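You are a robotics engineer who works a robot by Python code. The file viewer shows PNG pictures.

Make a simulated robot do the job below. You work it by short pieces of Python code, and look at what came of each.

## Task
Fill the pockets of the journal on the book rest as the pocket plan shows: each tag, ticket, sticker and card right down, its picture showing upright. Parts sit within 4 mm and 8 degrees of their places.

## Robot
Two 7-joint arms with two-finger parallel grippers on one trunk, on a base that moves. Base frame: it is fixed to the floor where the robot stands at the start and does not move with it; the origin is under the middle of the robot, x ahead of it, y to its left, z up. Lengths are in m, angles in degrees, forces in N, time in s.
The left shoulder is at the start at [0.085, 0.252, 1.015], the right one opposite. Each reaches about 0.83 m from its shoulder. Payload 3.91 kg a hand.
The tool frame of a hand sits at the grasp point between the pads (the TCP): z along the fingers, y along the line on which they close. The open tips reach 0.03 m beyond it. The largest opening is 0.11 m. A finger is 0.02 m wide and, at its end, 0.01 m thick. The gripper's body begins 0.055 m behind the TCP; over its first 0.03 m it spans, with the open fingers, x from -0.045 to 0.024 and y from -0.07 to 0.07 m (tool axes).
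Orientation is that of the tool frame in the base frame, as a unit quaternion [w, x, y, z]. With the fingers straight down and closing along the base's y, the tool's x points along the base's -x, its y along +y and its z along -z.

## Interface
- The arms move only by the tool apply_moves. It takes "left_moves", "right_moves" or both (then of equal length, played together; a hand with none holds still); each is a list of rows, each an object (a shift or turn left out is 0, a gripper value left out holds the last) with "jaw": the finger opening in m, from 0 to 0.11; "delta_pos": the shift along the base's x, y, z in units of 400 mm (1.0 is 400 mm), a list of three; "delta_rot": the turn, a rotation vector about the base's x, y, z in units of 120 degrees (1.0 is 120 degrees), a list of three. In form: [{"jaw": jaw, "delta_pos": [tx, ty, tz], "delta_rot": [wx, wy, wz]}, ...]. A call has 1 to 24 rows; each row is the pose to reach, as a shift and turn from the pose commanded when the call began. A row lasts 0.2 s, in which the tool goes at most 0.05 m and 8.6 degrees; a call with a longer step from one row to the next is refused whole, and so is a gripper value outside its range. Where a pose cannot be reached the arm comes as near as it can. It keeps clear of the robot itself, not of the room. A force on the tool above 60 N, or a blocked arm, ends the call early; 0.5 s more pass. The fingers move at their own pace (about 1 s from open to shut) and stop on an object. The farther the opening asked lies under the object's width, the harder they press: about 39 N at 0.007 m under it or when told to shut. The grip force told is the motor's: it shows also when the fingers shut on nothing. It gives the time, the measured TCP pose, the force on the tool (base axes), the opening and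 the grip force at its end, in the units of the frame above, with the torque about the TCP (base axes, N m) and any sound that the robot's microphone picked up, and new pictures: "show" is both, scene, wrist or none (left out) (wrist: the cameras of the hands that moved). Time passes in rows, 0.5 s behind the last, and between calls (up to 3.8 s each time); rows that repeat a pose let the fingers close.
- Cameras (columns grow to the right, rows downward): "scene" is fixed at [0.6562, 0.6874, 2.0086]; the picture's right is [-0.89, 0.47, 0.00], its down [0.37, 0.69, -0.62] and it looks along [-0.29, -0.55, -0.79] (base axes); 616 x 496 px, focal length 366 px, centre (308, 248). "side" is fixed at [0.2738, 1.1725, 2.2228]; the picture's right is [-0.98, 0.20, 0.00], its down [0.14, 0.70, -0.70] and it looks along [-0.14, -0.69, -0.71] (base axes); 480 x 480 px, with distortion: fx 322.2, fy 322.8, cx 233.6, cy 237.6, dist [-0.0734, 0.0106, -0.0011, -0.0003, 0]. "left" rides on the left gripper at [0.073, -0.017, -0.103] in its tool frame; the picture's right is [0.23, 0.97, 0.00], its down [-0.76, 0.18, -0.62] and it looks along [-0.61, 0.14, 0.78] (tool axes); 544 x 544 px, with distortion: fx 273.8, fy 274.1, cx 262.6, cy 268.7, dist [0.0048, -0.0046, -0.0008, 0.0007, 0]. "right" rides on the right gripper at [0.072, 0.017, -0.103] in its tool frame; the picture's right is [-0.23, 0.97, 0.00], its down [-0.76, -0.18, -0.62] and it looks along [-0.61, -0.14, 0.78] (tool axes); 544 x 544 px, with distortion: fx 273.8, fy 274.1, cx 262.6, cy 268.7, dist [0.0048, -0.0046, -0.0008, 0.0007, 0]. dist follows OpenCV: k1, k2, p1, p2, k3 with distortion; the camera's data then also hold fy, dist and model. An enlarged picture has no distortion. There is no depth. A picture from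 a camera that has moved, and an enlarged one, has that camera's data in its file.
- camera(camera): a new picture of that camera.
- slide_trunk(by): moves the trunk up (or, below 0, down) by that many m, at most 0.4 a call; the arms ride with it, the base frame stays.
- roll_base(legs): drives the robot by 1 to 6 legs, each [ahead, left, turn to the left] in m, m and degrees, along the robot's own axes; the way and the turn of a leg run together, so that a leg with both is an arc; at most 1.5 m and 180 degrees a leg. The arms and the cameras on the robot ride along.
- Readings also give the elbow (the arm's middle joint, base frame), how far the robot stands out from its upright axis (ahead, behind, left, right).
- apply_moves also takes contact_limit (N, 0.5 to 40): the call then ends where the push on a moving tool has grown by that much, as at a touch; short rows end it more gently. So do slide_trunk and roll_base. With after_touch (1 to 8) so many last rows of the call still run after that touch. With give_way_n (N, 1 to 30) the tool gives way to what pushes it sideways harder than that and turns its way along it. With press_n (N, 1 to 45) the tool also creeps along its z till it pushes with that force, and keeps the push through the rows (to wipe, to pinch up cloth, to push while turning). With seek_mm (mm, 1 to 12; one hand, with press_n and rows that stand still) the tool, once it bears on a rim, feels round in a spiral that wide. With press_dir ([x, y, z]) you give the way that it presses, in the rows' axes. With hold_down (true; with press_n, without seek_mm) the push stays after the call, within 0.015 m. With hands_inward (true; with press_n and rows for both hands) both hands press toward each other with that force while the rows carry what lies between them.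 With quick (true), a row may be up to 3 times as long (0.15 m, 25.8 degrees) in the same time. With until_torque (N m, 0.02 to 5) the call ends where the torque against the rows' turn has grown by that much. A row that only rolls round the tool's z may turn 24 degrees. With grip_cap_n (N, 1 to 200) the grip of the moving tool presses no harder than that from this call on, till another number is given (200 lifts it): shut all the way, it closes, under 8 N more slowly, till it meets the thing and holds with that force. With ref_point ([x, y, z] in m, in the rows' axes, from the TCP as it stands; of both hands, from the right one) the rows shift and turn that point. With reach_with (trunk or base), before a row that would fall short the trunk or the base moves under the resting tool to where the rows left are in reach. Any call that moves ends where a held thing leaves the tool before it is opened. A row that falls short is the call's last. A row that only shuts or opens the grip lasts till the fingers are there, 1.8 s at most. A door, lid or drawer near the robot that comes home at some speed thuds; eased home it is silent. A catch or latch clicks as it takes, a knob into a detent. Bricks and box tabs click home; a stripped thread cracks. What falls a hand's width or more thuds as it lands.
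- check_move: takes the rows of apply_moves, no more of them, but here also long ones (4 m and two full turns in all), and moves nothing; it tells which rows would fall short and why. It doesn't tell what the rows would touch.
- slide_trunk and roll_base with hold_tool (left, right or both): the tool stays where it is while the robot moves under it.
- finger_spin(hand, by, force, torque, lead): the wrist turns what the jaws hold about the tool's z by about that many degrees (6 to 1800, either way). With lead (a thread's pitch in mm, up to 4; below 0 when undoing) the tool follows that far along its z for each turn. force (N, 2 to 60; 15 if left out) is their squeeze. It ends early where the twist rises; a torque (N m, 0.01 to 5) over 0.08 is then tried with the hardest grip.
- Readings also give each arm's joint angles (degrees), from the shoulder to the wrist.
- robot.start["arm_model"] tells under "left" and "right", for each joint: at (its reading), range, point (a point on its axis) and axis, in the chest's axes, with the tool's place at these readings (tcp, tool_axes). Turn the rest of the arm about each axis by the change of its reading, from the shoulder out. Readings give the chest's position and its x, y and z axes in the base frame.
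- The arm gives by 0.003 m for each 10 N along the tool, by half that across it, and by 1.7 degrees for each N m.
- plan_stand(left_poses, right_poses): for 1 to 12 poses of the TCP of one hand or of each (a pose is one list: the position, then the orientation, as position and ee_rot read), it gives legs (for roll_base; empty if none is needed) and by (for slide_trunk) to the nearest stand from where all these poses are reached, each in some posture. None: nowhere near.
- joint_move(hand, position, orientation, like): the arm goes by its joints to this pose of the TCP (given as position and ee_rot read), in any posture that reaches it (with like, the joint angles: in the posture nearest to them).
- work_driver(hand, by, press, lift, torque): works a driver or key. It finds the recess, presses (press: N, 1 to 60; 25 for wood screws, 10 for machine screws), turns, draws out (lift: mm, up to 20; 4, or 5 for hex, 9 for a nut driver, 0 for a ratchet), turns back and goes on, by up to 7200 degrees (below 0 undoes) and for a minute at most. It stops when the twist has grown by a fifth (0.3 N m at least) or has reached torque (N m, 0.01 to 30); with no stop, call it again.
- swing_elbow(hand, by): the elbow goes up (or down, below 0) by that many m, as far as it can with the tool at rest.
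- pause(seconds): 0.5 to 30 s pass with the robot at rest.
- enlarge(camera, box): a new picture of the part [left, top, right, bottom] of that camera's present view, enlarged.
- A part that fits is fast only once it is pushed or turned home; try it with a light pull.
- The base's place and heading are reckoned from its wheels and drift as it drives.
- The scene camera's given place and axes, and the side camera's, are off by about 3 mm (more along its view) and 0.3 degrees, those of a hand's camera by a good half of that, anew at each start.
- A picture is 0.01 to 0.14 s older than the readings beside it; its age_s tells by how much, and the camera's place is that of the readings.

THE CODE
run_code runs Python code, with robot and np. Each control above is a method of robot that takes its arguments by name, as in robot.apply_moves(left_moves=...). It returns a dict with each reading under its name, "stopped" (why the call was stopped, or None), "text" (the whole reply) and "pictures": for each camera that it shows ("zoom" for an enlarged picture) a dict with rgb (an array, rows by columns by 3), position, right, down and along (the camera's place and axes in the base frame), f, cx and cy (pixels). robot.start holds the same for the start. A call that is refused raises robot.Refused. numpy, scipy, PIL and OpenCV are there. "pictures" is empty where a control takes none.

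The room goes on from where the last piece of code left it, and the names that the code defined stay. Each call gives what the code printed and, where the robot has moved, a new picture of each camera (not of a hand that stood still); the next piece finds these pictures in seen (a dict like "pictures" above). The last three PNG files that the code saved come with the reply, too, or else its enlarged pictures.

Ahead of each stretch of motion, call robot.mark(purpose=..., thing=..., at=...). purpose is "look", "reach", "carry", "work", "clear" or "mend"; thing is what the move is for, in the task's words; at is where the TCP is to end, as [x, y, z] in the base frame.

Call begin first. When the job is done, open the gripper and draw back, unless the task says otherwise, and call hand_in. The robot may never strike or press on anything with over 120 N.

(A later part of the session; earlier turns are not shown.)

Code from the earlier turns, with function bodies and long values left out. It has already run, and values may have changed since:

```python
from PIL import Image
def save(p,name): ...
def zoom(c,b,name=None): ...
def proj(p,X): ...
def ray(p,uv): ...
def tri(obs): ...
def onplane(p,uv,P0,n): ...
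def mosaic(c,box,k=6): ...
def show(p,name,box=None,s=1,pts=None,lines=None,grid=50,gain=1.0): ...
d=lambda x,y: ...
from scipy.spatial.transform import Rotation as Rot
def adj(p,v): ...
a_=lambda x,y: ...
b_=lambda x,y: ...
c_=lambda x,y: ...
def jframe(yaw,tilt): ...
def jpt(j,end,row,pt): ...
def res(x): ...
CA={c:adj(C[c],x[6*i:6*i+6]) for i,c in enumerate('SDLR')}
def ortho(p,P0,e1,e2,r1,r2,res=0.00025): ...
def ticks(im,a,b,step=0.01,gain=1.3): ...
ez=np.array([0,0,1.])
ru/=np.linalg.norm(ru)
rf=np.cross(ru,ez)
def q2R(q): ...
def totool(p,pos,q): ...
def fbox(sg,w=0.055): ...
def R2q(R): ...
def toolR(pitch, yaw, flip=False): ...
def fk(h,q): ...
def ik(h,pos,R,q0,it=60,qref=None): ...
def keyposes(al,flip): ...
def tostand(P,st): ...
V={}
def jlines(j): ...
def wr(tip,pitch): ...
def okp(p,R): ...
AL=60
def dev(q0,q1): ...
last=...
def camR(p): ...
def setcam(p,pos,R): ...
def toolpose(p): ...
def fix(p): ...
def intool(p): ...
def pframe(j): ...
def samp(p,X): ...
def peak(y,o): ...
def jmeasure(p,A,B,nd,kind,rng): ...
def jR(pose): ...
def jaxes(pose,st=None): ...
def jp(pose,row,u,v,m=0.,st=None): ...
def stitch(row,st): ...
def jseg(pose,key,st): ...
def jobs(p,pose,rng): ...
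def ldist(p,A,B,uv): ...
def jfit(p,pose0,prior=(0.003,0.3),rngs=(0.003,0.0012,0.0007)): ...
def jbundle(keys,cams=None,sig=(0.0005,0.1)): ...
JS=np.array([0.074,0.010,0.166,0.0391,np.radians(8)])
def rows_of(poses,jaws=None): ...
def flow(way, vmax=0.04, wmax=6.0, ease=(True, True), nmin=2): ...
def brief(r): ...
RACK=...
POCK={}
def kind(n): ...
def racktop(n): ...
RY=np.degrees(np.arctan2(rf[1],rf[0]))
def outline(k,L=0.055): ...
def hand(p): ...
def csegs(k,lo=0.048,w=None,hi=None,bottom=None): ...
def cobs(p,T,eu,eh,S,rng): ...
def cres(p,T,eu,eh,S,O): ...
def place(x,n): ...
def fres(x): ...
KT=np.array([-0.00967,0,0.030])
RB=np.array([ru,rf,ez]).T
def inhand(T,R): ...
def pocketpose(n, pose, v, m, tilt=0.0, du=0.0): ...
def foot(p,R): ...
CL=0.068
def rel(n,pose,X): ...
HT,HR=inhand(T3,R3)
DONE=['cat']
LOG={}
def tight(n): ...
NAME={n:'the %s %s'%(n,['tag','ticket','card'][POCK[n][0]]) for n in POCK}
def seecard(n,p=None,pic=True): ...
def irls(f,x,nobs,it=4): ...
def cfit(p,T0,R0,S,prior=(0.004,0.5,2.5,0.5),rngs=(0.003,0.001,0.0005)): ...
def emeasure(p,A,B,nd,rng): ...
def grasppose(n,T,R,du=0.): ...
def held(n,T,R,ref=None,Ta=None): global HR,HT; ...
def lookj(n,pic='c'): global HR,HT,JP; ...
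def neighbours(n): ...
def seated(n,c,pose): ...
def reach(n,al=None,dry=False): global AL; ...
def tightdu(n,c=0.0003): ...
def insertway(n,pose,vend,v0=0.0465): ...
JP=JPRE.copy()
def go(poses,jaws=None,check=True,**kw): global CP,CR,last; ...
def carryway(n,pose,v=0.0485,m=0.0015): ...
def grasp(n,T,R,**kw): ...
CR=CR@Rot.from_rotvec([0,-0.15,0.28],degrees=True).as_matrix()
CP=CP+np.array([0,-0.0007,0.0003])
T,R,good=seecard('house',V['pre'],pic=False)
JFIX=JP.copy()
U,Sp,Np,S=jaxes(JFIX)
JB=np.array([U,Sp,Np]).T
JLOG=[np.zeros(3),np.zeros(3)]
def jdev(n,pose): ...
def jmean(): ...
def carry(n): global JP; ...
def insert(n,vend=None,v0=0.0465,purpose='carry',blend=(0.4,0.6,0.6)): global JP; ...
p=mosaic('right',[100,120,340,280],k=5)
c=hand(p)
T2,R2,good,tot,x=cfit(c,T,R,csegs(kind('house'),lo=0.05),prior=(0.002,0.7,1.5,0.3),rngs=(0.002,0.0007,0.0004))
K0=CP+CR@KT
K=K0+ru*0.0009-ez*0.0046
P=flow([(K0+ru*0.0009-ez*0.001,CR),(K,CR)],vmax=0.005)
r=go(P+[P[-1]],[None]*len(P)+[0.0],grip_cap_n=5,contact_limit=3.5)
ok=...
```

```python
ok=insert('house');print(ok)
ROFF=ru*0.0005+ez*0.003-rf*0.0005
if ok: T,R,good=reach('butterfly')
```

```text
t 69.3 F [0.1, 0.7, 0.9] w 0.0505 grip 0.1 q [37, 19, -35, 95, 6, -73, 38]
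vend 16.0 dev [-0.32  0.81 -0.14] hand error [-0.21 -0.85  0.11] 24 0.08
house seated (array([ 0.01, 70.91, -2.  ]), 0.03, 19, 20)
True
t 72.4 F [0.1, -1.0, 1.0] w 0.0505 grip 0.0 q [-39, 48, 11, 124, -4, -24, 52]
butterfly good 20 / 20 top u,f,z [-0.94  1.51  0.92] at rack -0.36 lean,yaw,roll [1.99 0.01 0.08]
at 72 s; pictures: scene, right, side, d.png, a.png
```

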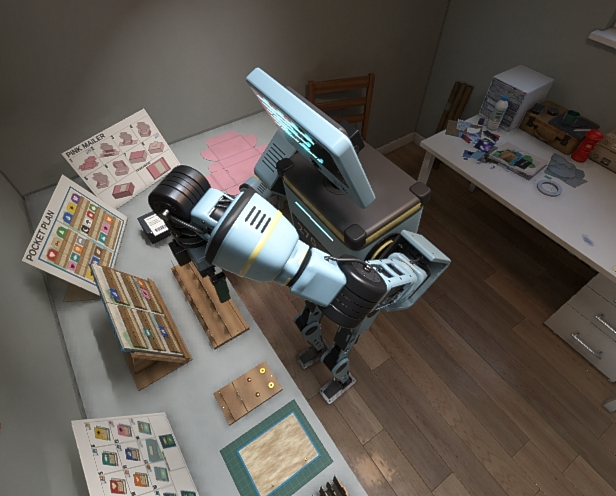

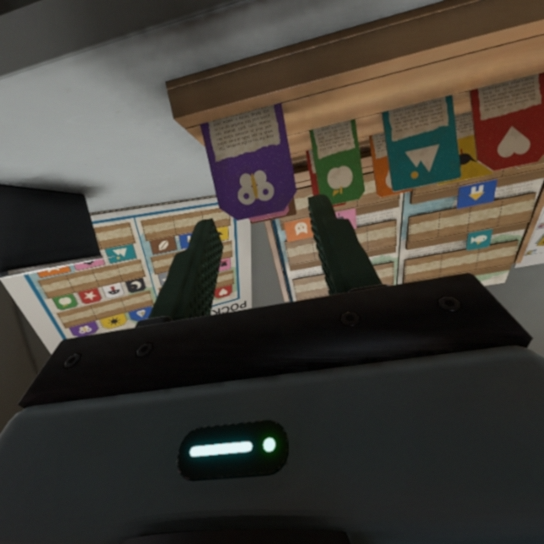

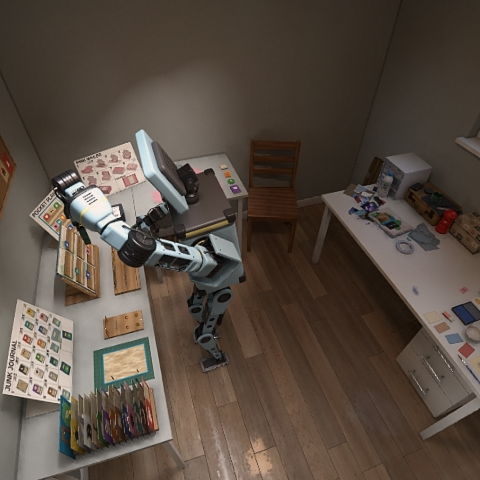

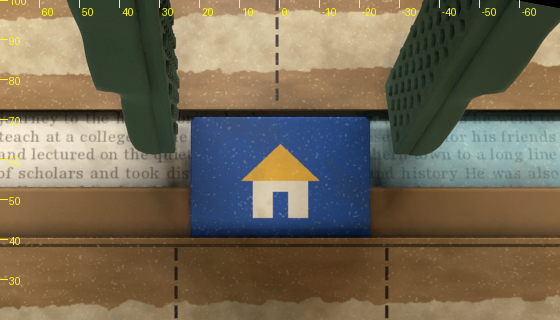

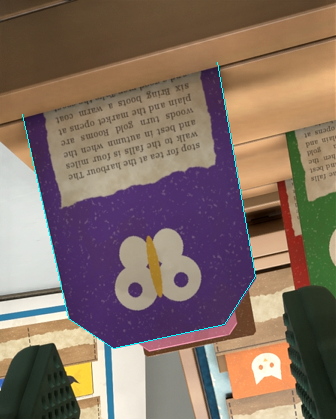

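```python
PD=0.0042
ok=grasp('butterfly',T,R);print(ok)
if ok: ok=carry('butterfly');print(ok)
print('box',[tri([(CA['S'],proj(CA['S'],onplane(CA['S'],np.array(s_uv),[0,0,0.8],ez))),(CA['D'],np.array(d_uv)/1.4)])[0] for s_uv,d_uv in[((470,27),(540,97))]])
```

```text
t 74.9 F [0.8, 0.6, 0.4] w 0.0446 grip 4.4 q [-36, 46, 8, 120, -6, -21, 51]
held 19 / 20 [ 0.06 -1.52 -0.11] [-0.24 -0.07 -0.32] tip in card [ -0.01 -11.36   6.27] y 0.06
True
t 78.4 F [-0.5, -0.1, -0.3] w 0.0446 grip 4.8 q [-53, 138, 30, 80, 86, -20, 49]
journal [-0.73 -1.32  1.79] [ 6.65 61.88 -0.23] 7 0.06
card 20 / 24 [-0.06 -0.05 -0.71] [-1.15 -0.03  0.1 ]
top [  0.04 117.37   2.78] foot [ 0.31 49.47 -0.92] tip in card [  0.04 -11.45   6.74]
False
box [array([ 0.7833, -0.4801,  0.7943])]
at 78 s; pictures: scene, right, side, b.png, c.png
```

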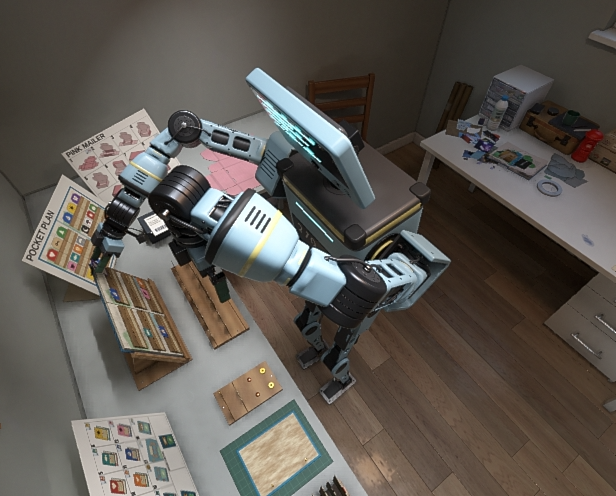

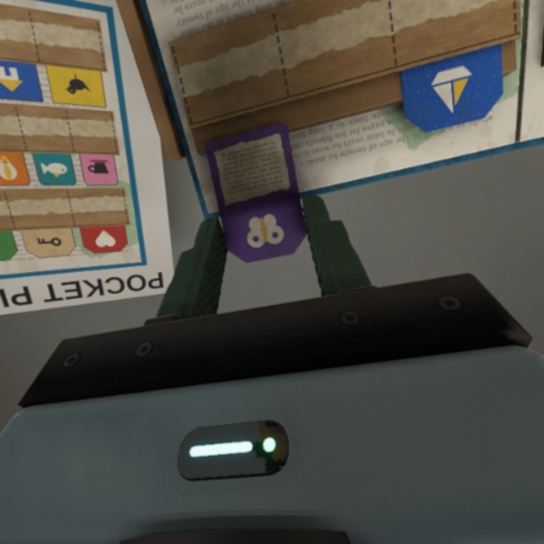

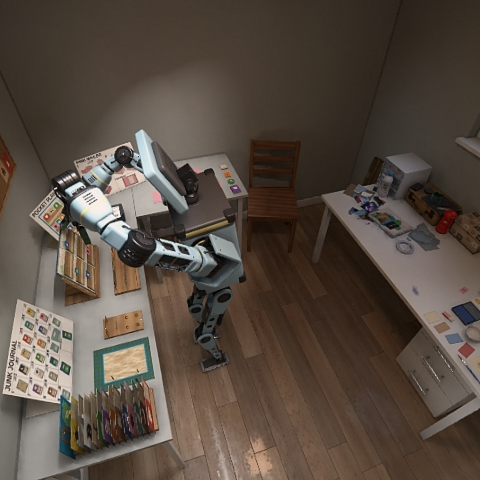

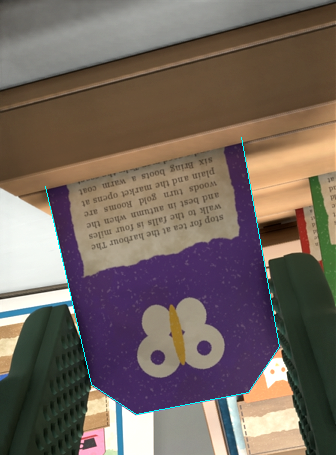

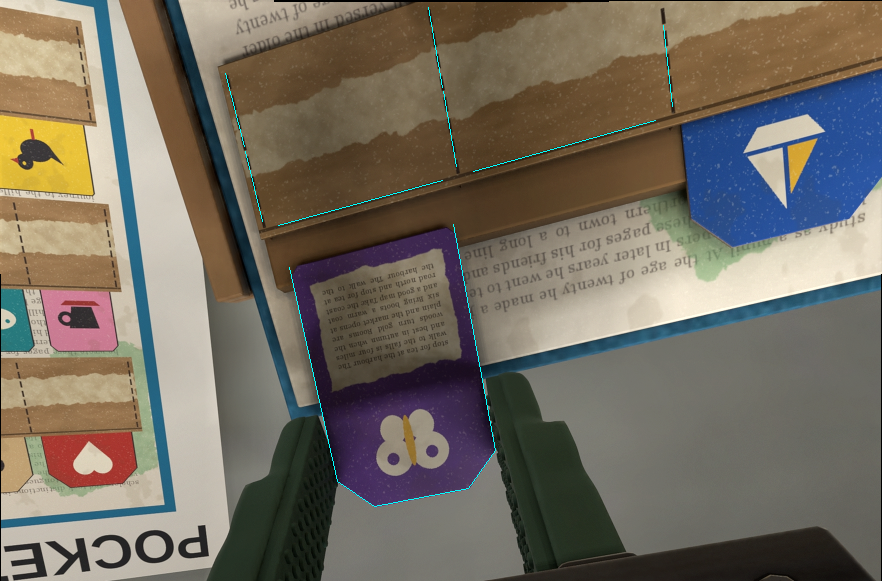

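```python
print((jdev('butterfly',JP)*1000).round(2));JLOG.append(jdev('butterfly',JP))
ok=insert('butterfly');print(ok)
def trial(n):
    global go
    g=go;out={}
    def fake(P,j=None,**k): out['P']=P;raise StopIteration
    go=fake;mk=robot.mark
    try:
        U,Sp,Np,S=jaxes(JP);K0=CP+CR@KT;R1=toolR(AL,RY);K1=racktop(n)+ROFF+ez*0.014+rf*0.004
        sl=lambda t:Rot.from_rotvec(Rot.from_matrix(R1@CR.T).as_rotvec()*t).as_matrix()@CR
        Ka=K0+Np*0.028+Sp*0.004;Kc=K1+ez*0.024;Kb=(Ka+Kc)/2;Kb[2]=max(Kb[2],K1[2]+0.052);Kd=Kc+(Kb-Kc)*0.25;Kd[2]=max(Kd[2],Kc[2]+0.018)
        P=flow([(Ka,sl(0.02)),(Kb,sl(0.55)),(Kd,sl(0.93)),(Kc,R1),(K1,R1),(K1-ez*0.026,R1)],vmax=0.040)
        return robot.check_move(right_moves=rows_of(P))['text']
    finally: go=g
for n in('mug','apple','mushroom','umbrella'): print(n,trial(n))
```

```text
[-0.58 -0.79  1.71]
t 80.8 F [0.6, 0.1, 0.8] w 0.0507 grip 0.1 q [-55, 139, 28, 81, 78, -18, 57]
vend 16.0 dev [-0.79  0.73  0.95] hand error [ 0.34 -1.21  0.19] 8 0.12
butterfly seated (array([ 0.11, 70.73, -2.  ]), 0.04, 20, 20)
True
mug right hand would fall short: row 11, 12 (row 11: joint 1 at its end (1 is at the shoulder); short by 0.02 m and 0.0 degrees; another posture of the arm reaches the last pose; with reach_with the robot looks for a place from which the rows are in reach)
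apple right hand would fall short: row 10, 11, 12 (row 10: joint 1 at its end (1 is at the shoulder); short by 0.018 m and 0.0 degrees; another posture of the arm reaches the last pose; with reach_with the robot looks for a place from which the rows are in reach)
mushroom right hand would fall short: row 9, 10, 11, 12, 13, 14 (row 9: joint 1, 2 at its end (1 is at the shoulder); short by 0.021 m and 1.0 degrees; another posture of the arm reaches the last pose; with reach_with the robot looks for a place from which the rows are in reach)
umbrella right hand would fall short: row 9, 10, 11, 12, 13, 14, 15 (row 9: joint 1, 2 at its end (1 is at the shoulder); short by 0.022 m and 1.0 degrees; another posture of the arm reaches the last pose; with reach_with the robot looks for a place from which the rows are in reach)
at 81 s; pictures: scene, right, side, d.png
```

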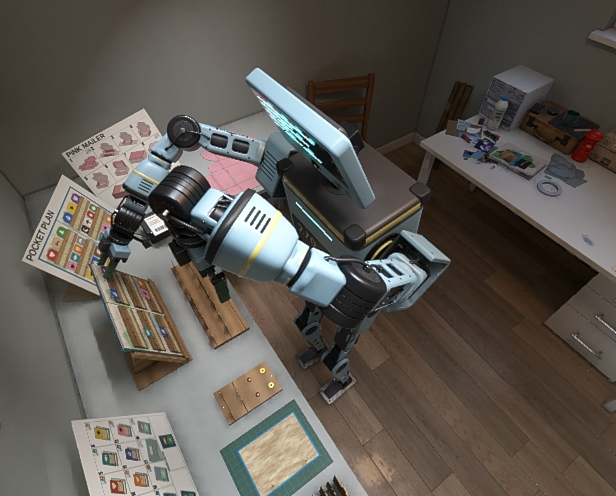

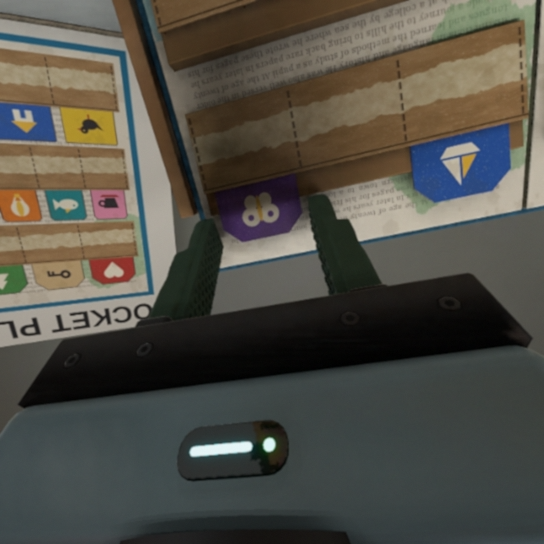

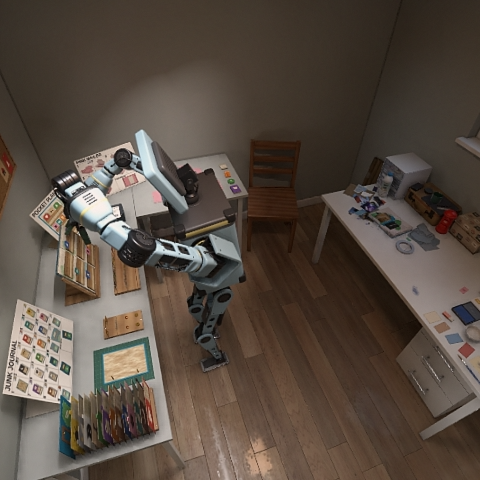

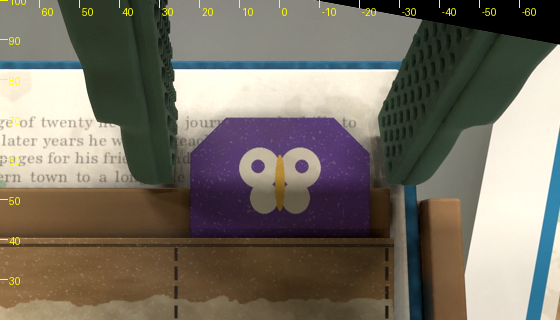

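```python
Rc=np.array(last['chest axes']).T;pc=np.array(last['chest position']);qn=np.array(last['right_joint angles'])
U,Sp,Np,S=jaxes(JFIX)
def jclear(p,R):
    pts=np.array([p+R@v for v in([0,.04,.03],[0,-.04,.03],[-.045,.07,-.055],[-.045,-.07,-.055],[.1,.04,-.1],[.1,-.02,-.1])])
    N_=jR(JFIX)[:,2];dj=((pts-JFIX[:3])@N_).min()-0.012;return round(dj,3),round(pts[:,2].min()-0.872,3)
for back in(0.05,0.12):
  Ka=CP+CR@KT+Np*back-ez*0.2*(back-0.05);Pa=Ka-CR@KT
  qa,e,m=ik('right',Rc.T@(Pa-pc),Rc.T@CR,qn,it=30,qref=qn)
  for n,up,fw in(('mug',0.07,0.02),('mug',0.10,0.05),('apple',0.08,0.03)):
    R=toolR(56,RY);tgt=racktop(n)+ez*up+rf*fw-R@KT
    for seed in([-10,45,0,125,10,-50,35],[-25,60,10,125,20,-45,45],[10,40,-15,125,10,-55,35]):
        seed=np.array(seed,float);q1,e,m=ik('right',Rc.T@(tgt-pc),Rc.T@R,seed,it=30,qref=seed)
        cl=[jclear(pc+Rc@f[0],Rc@f[1]) for f in[fk('right',qa+(q1-qa)*t) for t in np.linspace(0,1,13)]]
        print(back,qa.round(),n,up,q1.round(),'dev',np.round(dev(qa,q1),3),'clear journal/rack',np.min(cl,0))
```

```text
0.05 [-48. 131.  28.  94.  67. -24.  64.] mug 0.07 [-21.  52.  10. 124.  22. -40.  34.] dev [0.104 0.947 0.86 ] clear journal/rack [0.044 0.048]
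0.05 [-48. 131.  28.  94.  67. -24.  64.] mug 0.07 [-23.  58.   8. 124.  17. -38.  44.] dev [0.098 0.947 0.86 ] clear journal/rack [0.044 0.048]
0.05 [-48. 131.  28.  94.  67. -24.  64.] mug 0.07 [-21.  50.  11. 124.  23. -41.  31.] dev [0.106 0.947 0.86 ] clear journal/rack [0.044 0.048]
0.05 [-48. 131.  28.  94.  67. -24.  64.] mug 0.1 [-13.  55.   8. 124.  26. -45.  34.] dev [0.109 0.976 0.86 ] clear journal/rack [0.044 0.078]
0.05 [-48. 131.  28.  94.  67. -24.  64.] mug 0.1 [-14.  62.   5. 124.  23. -42.  44.] dev [0.102 0.977 0.86 ] clear journal/rack [0.044 0.078]
0.05 [-48. 131.  28.  94.  67. -24.  64.] mug 0.1 [-13.  53.   9. 124.  27. -46.  31.] dev [0.111 0.976 0.86 ] clear journal/rack [0.044 0.078]
0.05 [-48. 131.  28.  94.  67. -24.  64.] apple 0.08 [-12.  47.   1. 129.  15. -51.  36.] dev [0.144 0.947 0.86 ] clear journal/rack [0.044 0.054]
0.05 [-48. 131.  28.  94.  67. -24.  64.] apple 0.08 [-12.  52.  -2. 129.  12. -49.  43.] dev [0.141 0.948 0.86 ] clear journal/rack [0.044 0.055]
0.05 [-48. 131.  28.  94.  67. -24.  64.] apple 0.08 [-12.  47.   1. 129.  15. -51.  37.] dev [0.144 0.947 0.86 ] clear journal/rack [0.044 0.054]
0.12 [-40. 119.  28. 110.  57. -34.  68.] mug 0.07 [-21.  52.  10. 124.  22. -40.  34.] dev [0.069 0.947 0.795] clear journal/rack [0.106 0.048]
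0.12 [-40. 119.  28. 110.  57. -34.  68.] mug 0.07 [-23.  58.   8. 124.  17. -38.  44.] dev [0.064 0.947 0.795] clear journal/rack [0.106 0.048]
0.12 [-40. 119.  28. 110.  57. -34.  68.] mug 0.07 [-21.  50.  11. 124.  23. -41.  31.] dev [0.071 0.947 0.795] clear journal/rack [0.106 0.048]
0.12 [-40. 119.  28. 110.  57. -34.  68.] mug 0.1 [-13.  55.   8. 124.  26. -45.  34.] dev [0.074 0.977 0.795] clear journal/rack [0.106 0.078]
0.12 [-40. 119.  28. 110.  57. -34.  68.] mug 0.1 [-14.  62.   5. 124.  23. -42.  44.] dev [0.068 0.977 0.795] clear journal/rack [0.106 0.078]
0.12 [-40. 119.  28. 110.  57. -34.  68.] mug 0.1 [-13.  53.   9. 124.  27. -46.  31.] dev [0.076 0.977 0.795] clear journal/rack [0.106 0.078]
0.12 [-40. 119.  28. 110.  57. -34.  68.] apple 0.08 [-12.  47.   1. 129.  15. -51.  36.] dev [0.101 0.956 0.795] clear journal/rack [0.106 0.058]
0.12 [-40. 119.  28. 110.  57. -34.  68.] apple 0.08 [-12.  52.  -2. 129.  12. -49.  43.] dev [0.098 0.957 0.795] clear journal/rack [0.106 0.058]
0.12 [-40. 119.  28. 110.  57. -34.  68.] apple 0.08 [-12.  47.   1. 129.  15. -51.  37.] dev [0.101 0.956 0.795] clear journal/rack [0.106 0.058]
at 81 s; pictures: none, as the robot has not moved
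```

```python
Ka=CP+CR@KT+Np*0.12-ez*0.014
P=flow([(CP+CR@KT+Np*0.03+Sp*0.003,CR),(Ka,CR)],vmax=0.04)
robot.mark(purpose='clear',thing=NAME['butterfly'],at=[float(v) for v in P[-1][0]])
go(P,[None,None]+[0.038]*(len(P)-2))
qa=np.array(last['right_joint angles'])
R=toolR(57,RY);tgt=racktop('mug')+ez*0.09+rf*0.035-R@KT;seed=np.array([-14,52,8,124,24,-45,34.])
q1,e,m=ik('right',Rc.T@(tgt-pc),Rc.T@R,seed,it=30,qref=seed)
cl=np.min([jclear(pc+Rc@f[0],Rc@f[1]) for f in[fk('right',qa+(q1-qa)*t) for t in np.linspace(0,1,13)]],0);print(q1.round(),np.round(dev(qa,q1),3),cl)
if cl.min()>0.05:
    robot.mark(purpose='reach',thing=NAME['mug'],at=[float(v) for v in tgt])
    r=robot.joint_move(hand='right',position=[float(v) for v in tgt],orientation=[float(v) for v in R2q(R)],like=[float(v) for v in q1]);last=r;brief(r)
    CP,CR=tgt.copy(),R.copy()
    if r['stopped'] is None:
        K1=racktop('mug')+ROFF+ez*0.014+rf*0.005;R1=toolR(AL,RY)
        P=flow([(K1+ez*0.024,R1),(K1,R1)],vmax=0.035)
        robot.mark(purpose='reach',thing=NAME['mug'],at=[float(v) for v in P[-1][0]]);go(P)
        T,R,good=seecard('mug')
```

```text
t 82.5 F [0.4, 0.2, 0.1] w 0.0376 grip 0.0 q [-38, 121, 24, 110, 57, -32, 70]
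[-18.  52.  10. 125.  24. -43.  33.] [0.065 0.966 0.794] [0.108 0.065]
t 85.8 stop None pos [0.6792, -0.278, 0.9665] F [-0.5, -1.1, 0.3] w 0.0376 grip 0.1 q [-18.0, 51.6, 10.6, 124.7, 23.9, -42.5, 32.7] trunk [-0.512, 0.003]
t 87.2 F [-0.3, 0.4, 0.3] w 0.0376 grip 0.1 q [-24, 42, 8, 118, 15, -29, 29]
mug good 20 / 20 top u,f,z [1.08 1.48 0.9 ] at rack 0.68 lean,yaw,roll [0.85 0.   0.08]
at 87 s; pictures: scene, right, side, a.png
```

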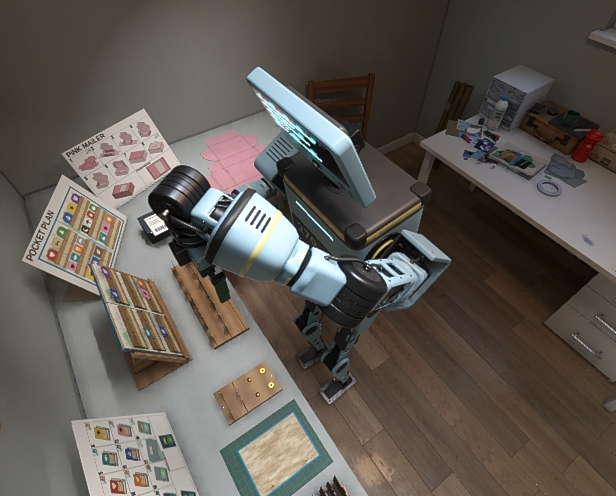

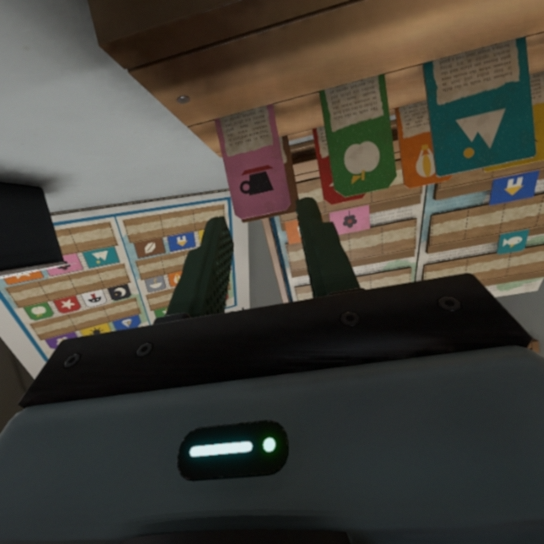

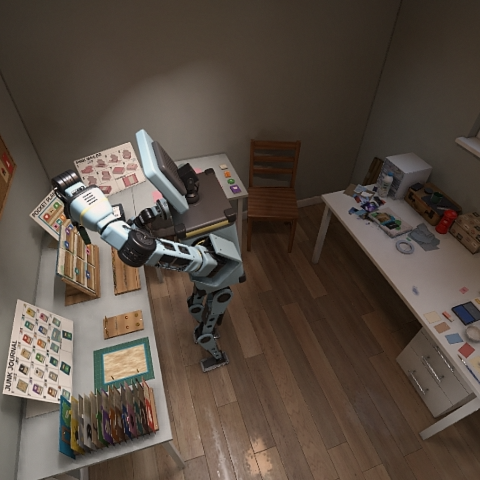

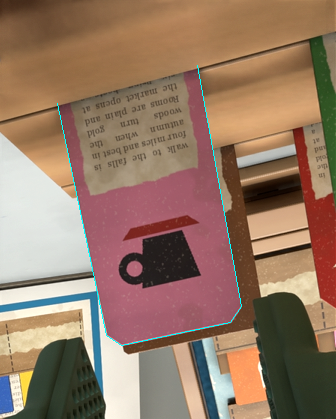

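```python
def lookj(n,pic='c'):
    global JP,HT,HR
    p=mosaic('right',[0,0,544,300],k=4);V['j']=p;c=hand(p)
    ps,O,e=jfit(c,JP,prior=(0.003,0.4),rngs=(0.004,0.002,0.0012,0.0007))
    T3,R3,good,tot,x=cfit(c,CP+CR@HT,CR@HR,csegs(kind(n),hi=0.026 if POCK[n][0] else 0.033,lo=0.064,bottom=CL),prior=(0.001,0.5,1.0,0.3),rngs=(0.0015,0.0007,0.0004))
    print('journal',np.degrees(ps[3:]).round(2),len(O),round(e,2),'| card',good,'/',tot,(x[:3]@(CR@HR)*1000).round(2),np.degrees(x[3:]).round(2))
    HT,HR=inhand(T3,R3);JP=ps
    print('top',rel(n,ps,T3),'foot',rel(n,ps,T3-R3[:,1]*CL),'tip in card',((KT-HT)@HR*1000).round(2))
    ol=outline(kind(n),CL)
    if pic: show(c,pic,box=[400,0,1800,1100],lines=[T3+ol[:,:1]*R3[:,0]+ol[:,1:]*R3[:,1]]+[jseg(ps,k,JS) for k,uv in O],s=0.4,gain=1.4,grid=0)
    ft=rel(n,ps,T3-R3[:,1]*CL)
    return len(O)>=7 and e<0.3 and good>=16 and abs(ft[0])<3 and abs(ft[1]-48.5)<3 and -2.5<ft[2]<5.5
ok=grasp('mug',T,R);print(ok)
if ok: ok=carry('mug');print(ok)
```

```text
t 89.7 F [0.1, 0.3, -1.3] w 0.0316 grip 4.7 q [-22, 40, 6, 115, 14, -26, 28]
held 19 / 20 [-0.03 -0.82 -0.78] [ 0.36 -0.01  0.35] tip in card [-0.01 -5.17  5.64] y -0.03
True
t 93.4 F [-0.3, -0.2, -0.2] w 0.0316 grip 4.5 q [51, 8, -35, 88, 6, -84, 34]
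journal [ 6.36 61.74  0.02] 26 0.16 | card 24 / 24 [-0.    0.28  0.02] [0.09 0.04 0.05]
top [ -0.15 116.92   2.95] foot [-0.09 48.97  0.55] tip in card [-0.02 -5.45  5.63]
dev [-0.28 -0.07  1.48] mean [-0.41  0.09  0.56]
True
at 93 s; pictures: scene, right, side, b.png, c.png
```

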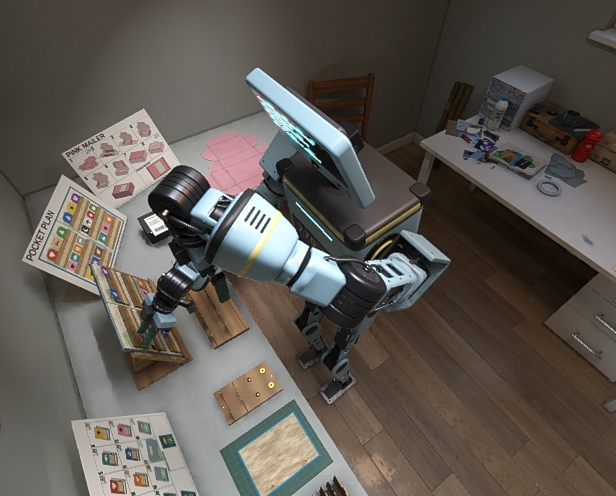

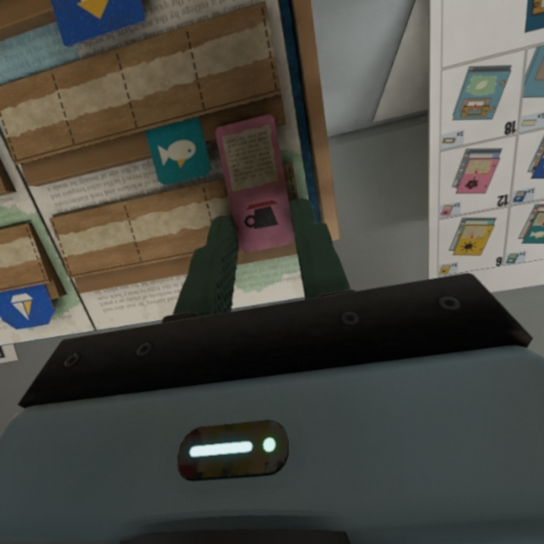

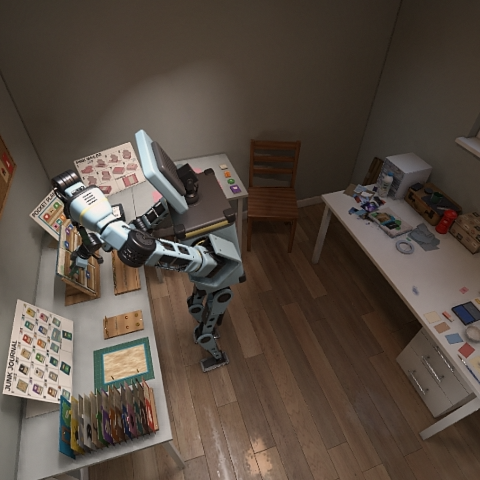

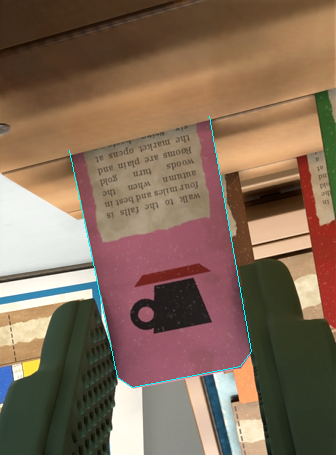

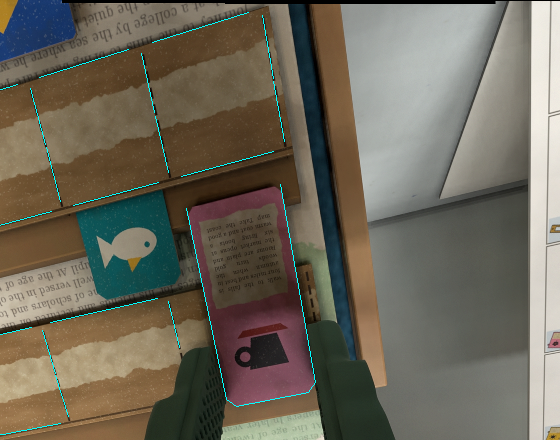

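```python
def fetch(n,al=None):
    global T,R
    T,R,good=reach(n,al)
    T0=racktop(n)+ROFF;dv=(T-T0)@RB
    if good<14 or np.abs(dv).max()>0.0045 or abs(R[:,1]@rf)>np.radians(3.5): print('look first');return False
    return grasp(n,T,R) and carry(n)
ok=insert('mug') and fetch('umbrella');print(ok)
```

```text
t 95.6 F [-0.1, 1.1, -0.2] w 0.0377 grip 0.1 q [48, 9, -35, 88, 5, -81, 35]
vend 22.7 dev [ 0.11 -0.59  0.29] hand error [-0.46  0.58  0.82] 17 0.08
mug seated (array([-1.18, 71.03, -2.  ]), 0.02, 20, 20)
t 97.9 F [0.8, 0.2, -0.1] w 0.0377 grip 0.0 q [10, 21, -52, 120, -36, -71, 60]
umbrella good 19 / 20 top u,f,z [1.08 2.19 1.06] at rack 0.87 lean,yaw,roll [ 1.42  0.01 -0.12]
t 100.3 F [-0.2, 0.1, 0.1] w 0.0315 grip 4.9 q [10, 21, -53, 116, -37, -69, 63]
held 13 / 20 [ 0.25 -0.34 -0.43] [ 0.1   0.02 -0.43] tip in card [-0.2  -5.55  5.14] y 0.25
t 103.3 F [0.9, -0.6, 0.2] w 0.0316 grip 5.3 q [46, 21, -26, 94, 17, -81, 27]
journal [ 5.79 61.87  0.39] 40 0.09 | card 22 / 24 [-0.15 -0.53  0.65] [ 0.43 -0.14  0.06]
top [ -1.17 115.58   4.36] foot [-1.39 47.61  2.52] tip in card [-0.05 -4.99  4.53]
dev [ 1.    0.38 -0.66] mean [-0.19  0.04  0.4 ]
True
at 103 s; pictures: scene, right, side, a.png, b.png, c.png
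```

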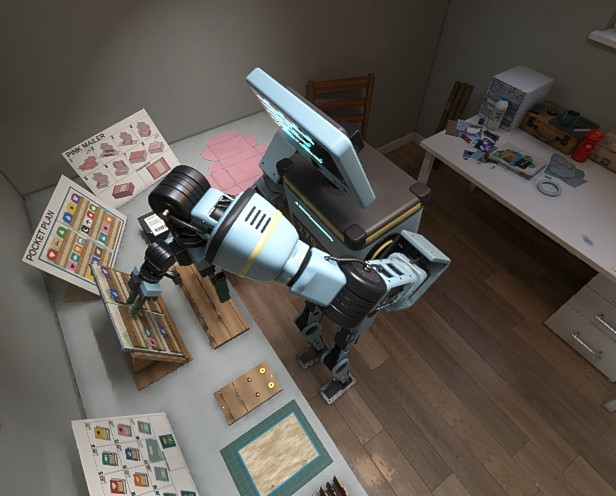

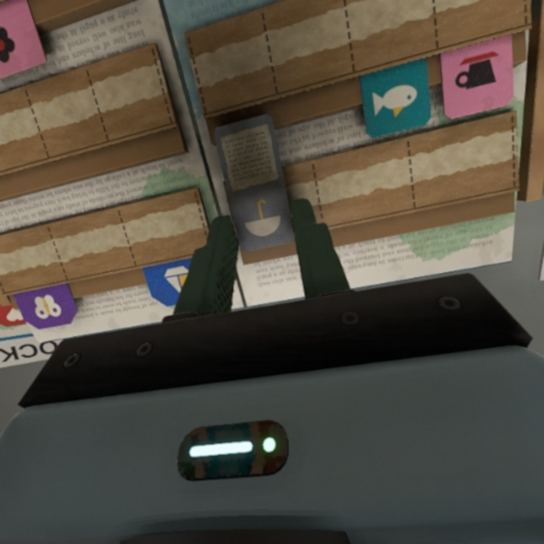

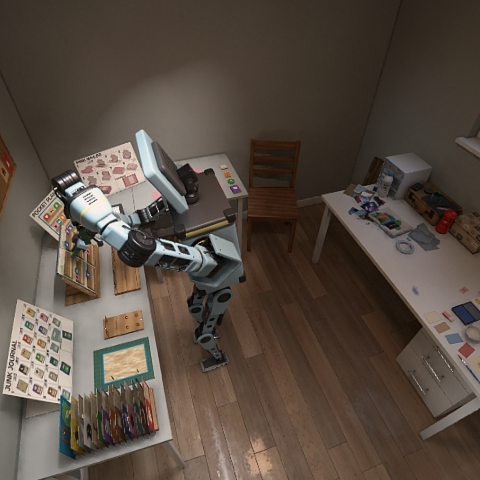

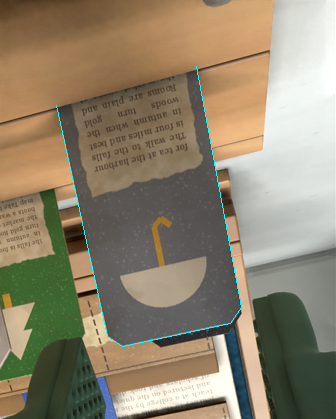

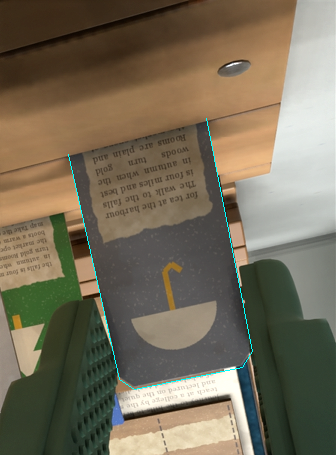

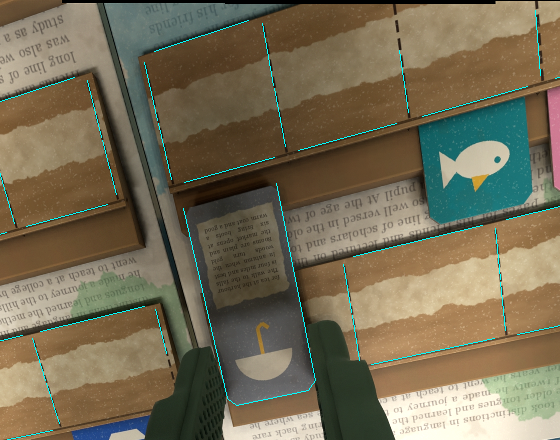

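```python
ROFF=ru*0.001+ez*0.0035
ok=insert('umbrella') and fetch('mushroom');print(ok)
```

```text
t 105.7 F [0.6, -0.9, -0.5] w 0.0374 grip 0.1 q [42, 21, -26, 94, 15, -76, 28]
vend 16.0 dev [0.2  0.21 0.26] hand error [ 0.08  0.04 -0.5 ] 26 0.25
umbrella seated (array([ 0.39, 70.91, -2.  ]), 0.06, 18, 20)
t 108.2 F [0.2, 0.0, 0.5] w 0.0374 grip 0.0 q [1, 24, -40, 124, -32, -63, 54]
mushroom good 19 / 20 top u,f,z [1.09 1.4  0.94] at rack 0.45 lean,yaw,roll [ 1.02 -0.    0.08]
t 110.1 F [-0.3, 0.8, -0.7] w 0.0315 grip 4.5 q [1, 23, -40, 120, -34, -60, 56]
held 15 / 20 [-0.04 -0.73 -0.34] [ 0.13 -0.03  0.47] tip in card [-0.01 -5.63  5.53] y -0.04
t 113.2 F [0.7, 0.3, 0.6] w 0.0315 grip 4.0 q [44, 30, -19, 92, 26, -77, 18]
journal [ 6.28 62.01  0.14] 33 0.1 | card 24 / 24 [-0.03  0.09  0.09] [-0.18 -0.    0.05]
top [ -0.1  116.17   3.93] foot [-0.09 48.21  1.53] tip in card [ 0.01 -5.74  5.42]
dev [-0.02  0.46  0.03] mean [-0.14  0.1   0.35]
True
at 113 s; pictures: scene, right, side, a.png, b.png, c.png
```

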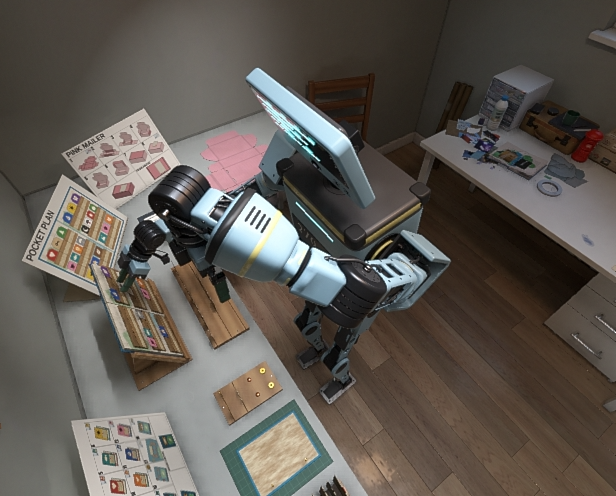

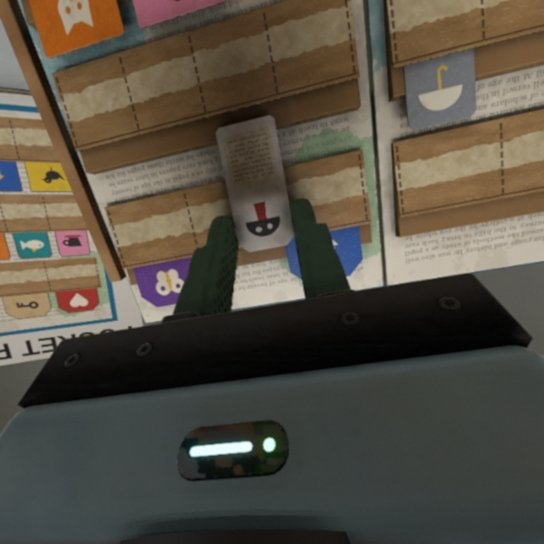

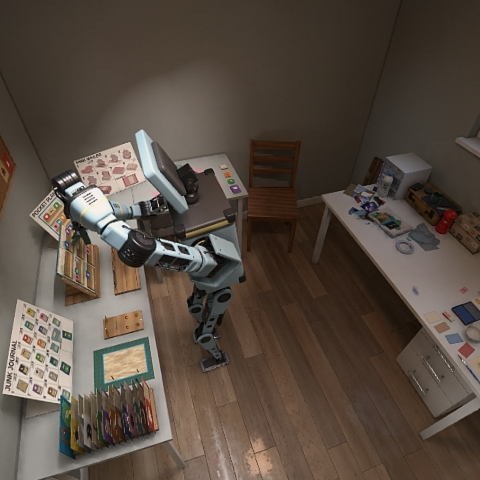

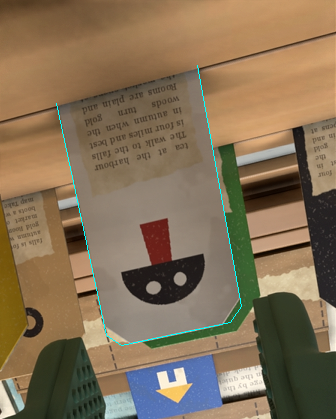

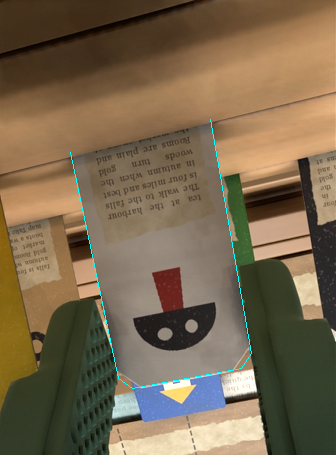

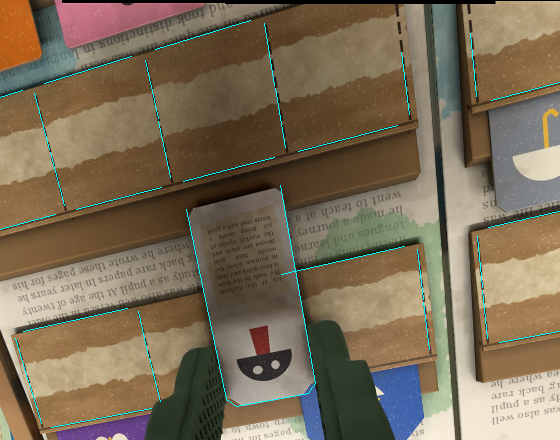

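```python
ROFF=ru*0.0015+ez*0.004
ok=insert('mushroom');print(ok)
if ok: T,R,good=reach('sun')
```

```text
t 115.6 F [-0.1, -0.8, 0.2] w 0.0374 grip 0.0 q [40, 30, -19, 92, 24, -73, 19]
vend 16.0 dev [-0.4  -0.2   0.41] hand error [ 0.31  0.52 -0.25] 31 0.1
mushroom seated (array([-0.19, 70.93, -2.  ]), -0.01, 20, 20)
True
t 118.2 F [-0.4, -0.7, 0.0] w 0.0478 grip 0.0 q [-8, 23, -26, 127, -25, -54, 44]
sun good 14 / 20 top u,f,z [ 0.62  1.26 -0.3 ] at rack -0.2 lean,yaw,roll [ 1.56 -0.    0.02]
heart good 13 / 20 top u,f,z [ 0.61 -0.84 -0.19] at rack 0.11 lean,yaw,roll [-1.02 -0.01  0.11]
gap to heart 11.01
at 118 s; pictures: scene, right, side, d.png, a.png
```

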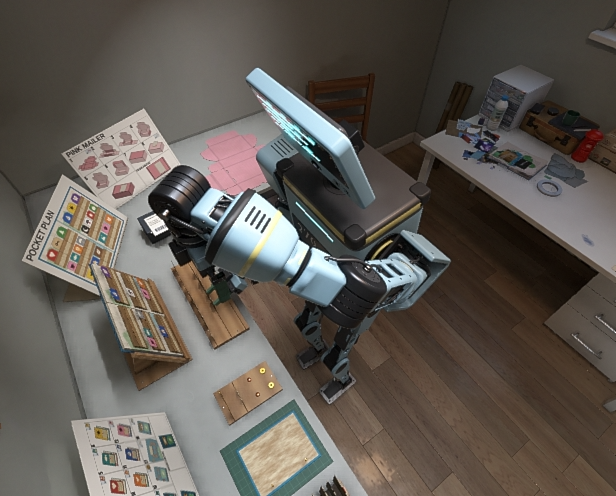

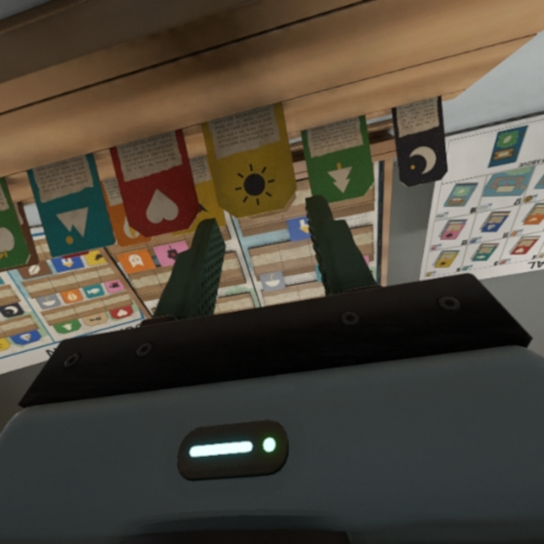

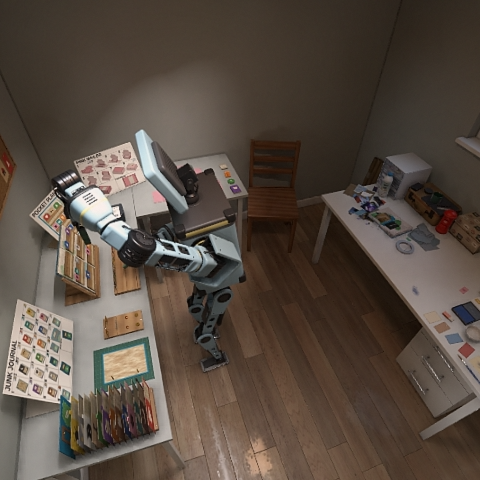

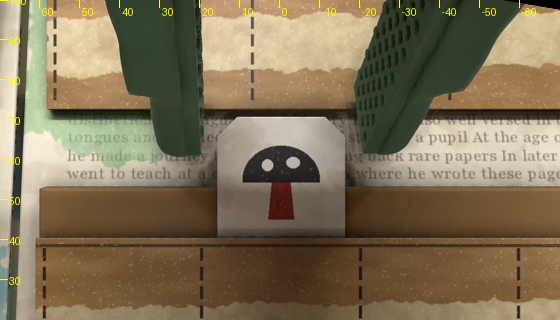

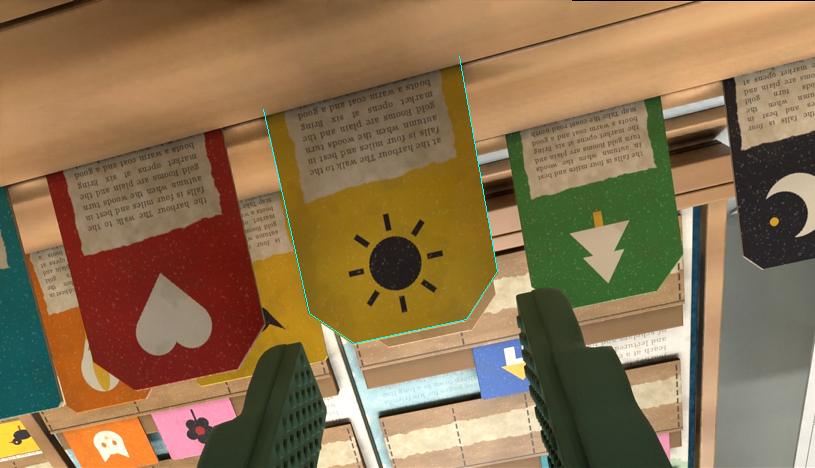

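```python
def tightdu(n,c=0.00015):
    tg=tight(n)
    return np.sign(RACK[n][1]-RACK[tg[0]][1])*((last['right_width']-kind(n)['w'])/2-c) if tg else 0.
PD=0.0036
ok=grasp('sun',T,R);print(ok)
if ok: ok=carry('sun');print(ok)
```

```text
t 120.5 F [0.4, 0.5, -0.2] w 0.0448 grip 3.4 q [-9, 22, -25, 122, -27, -49, 46]
held 15 / 20 [ 0.08  0.54 -0.11] [-0.01  0.03  0.01] tip in card [ -0.09 -11.41   3.66] y 0.08
True
t 123.9 F [0.5, 0.3, 0.5] w 0.0448 grip 3.2 q [53, 27, -15, 85, 26, -81, 12]
journal [ 6.54 62.13 -0.22] 13 0.06 | card 24 / 24 [-0.12  0.21  0.51] [0.67 0.09 0.14]
top [  0.06 115.8    2.49] foot [ 0.33 47.82  1.25] tip in card [ -0.   -11.58   3.28]
dev [-0.47  0.97  0.86] mean [-0.19  0.14  0.4 ]
True
at 124 s; pictures: scene, right, side, b.png, c.png
```

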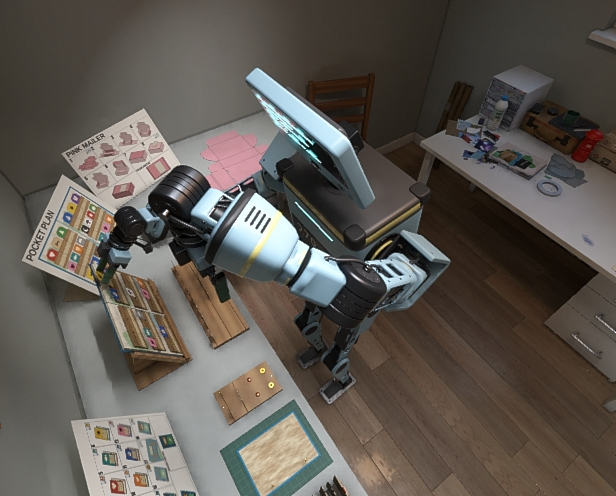

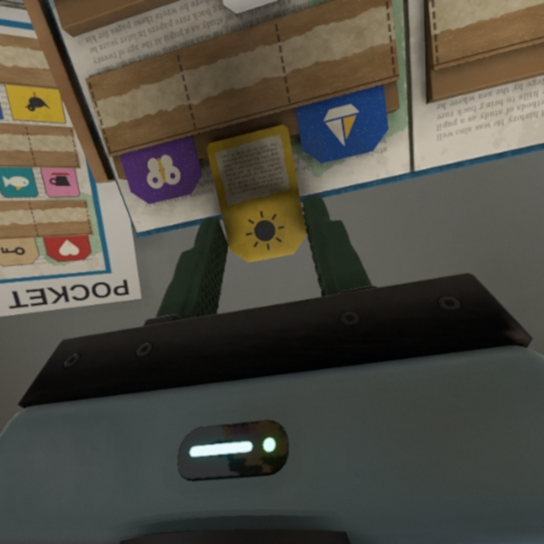

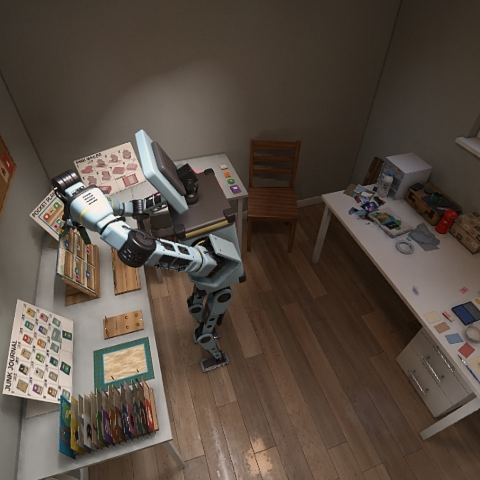

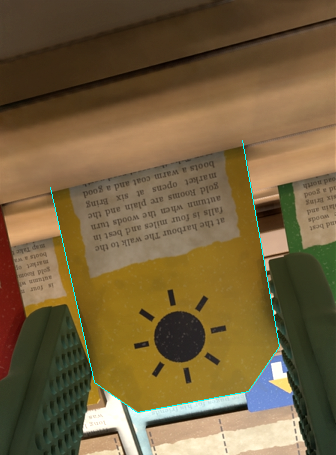

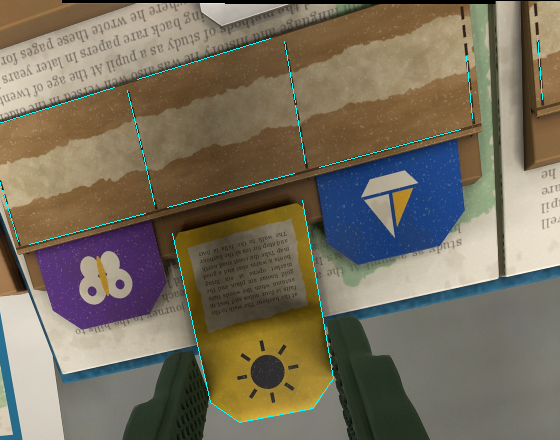

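```python
ok=insert('sun');print(ok)
if ok: T,R,good=reach('heart')
```

```text
t 126.1 F [-0.9, -0.7, 0.9] w 0.051 grip 0.0 q [49, 27, -15, 87, 26, -78, 12]
vend 21.8 dev [ 0.28  0.25 -0.22] hand error [-0.57  0.39  0.89] 16 0.06
sun seated (array([-1.01, 70.76, -2.  ]), 0.01, 16, 20)
True
t 129.0 F [-0.1, -0.3, 0.2] w 0.048 grip 0.2 q [-14, 22, -12, 128, -12, -47, 33]
heart good 20 / 20 top u,f,z [-0.76 -0.79  0.49] at rack 0.51 lean,yaw,roll [-1.39  0.   -0.1 ]
mountain good 12 / 20 top u,f,z [-0.99 -0.59  0.58] at rack 0.51 lean,yaw,roll [-1.18  0.   -0.03]
gap to mountain 11.23
at 129 s; pictures: scene, right, side, d.png, a.png
```

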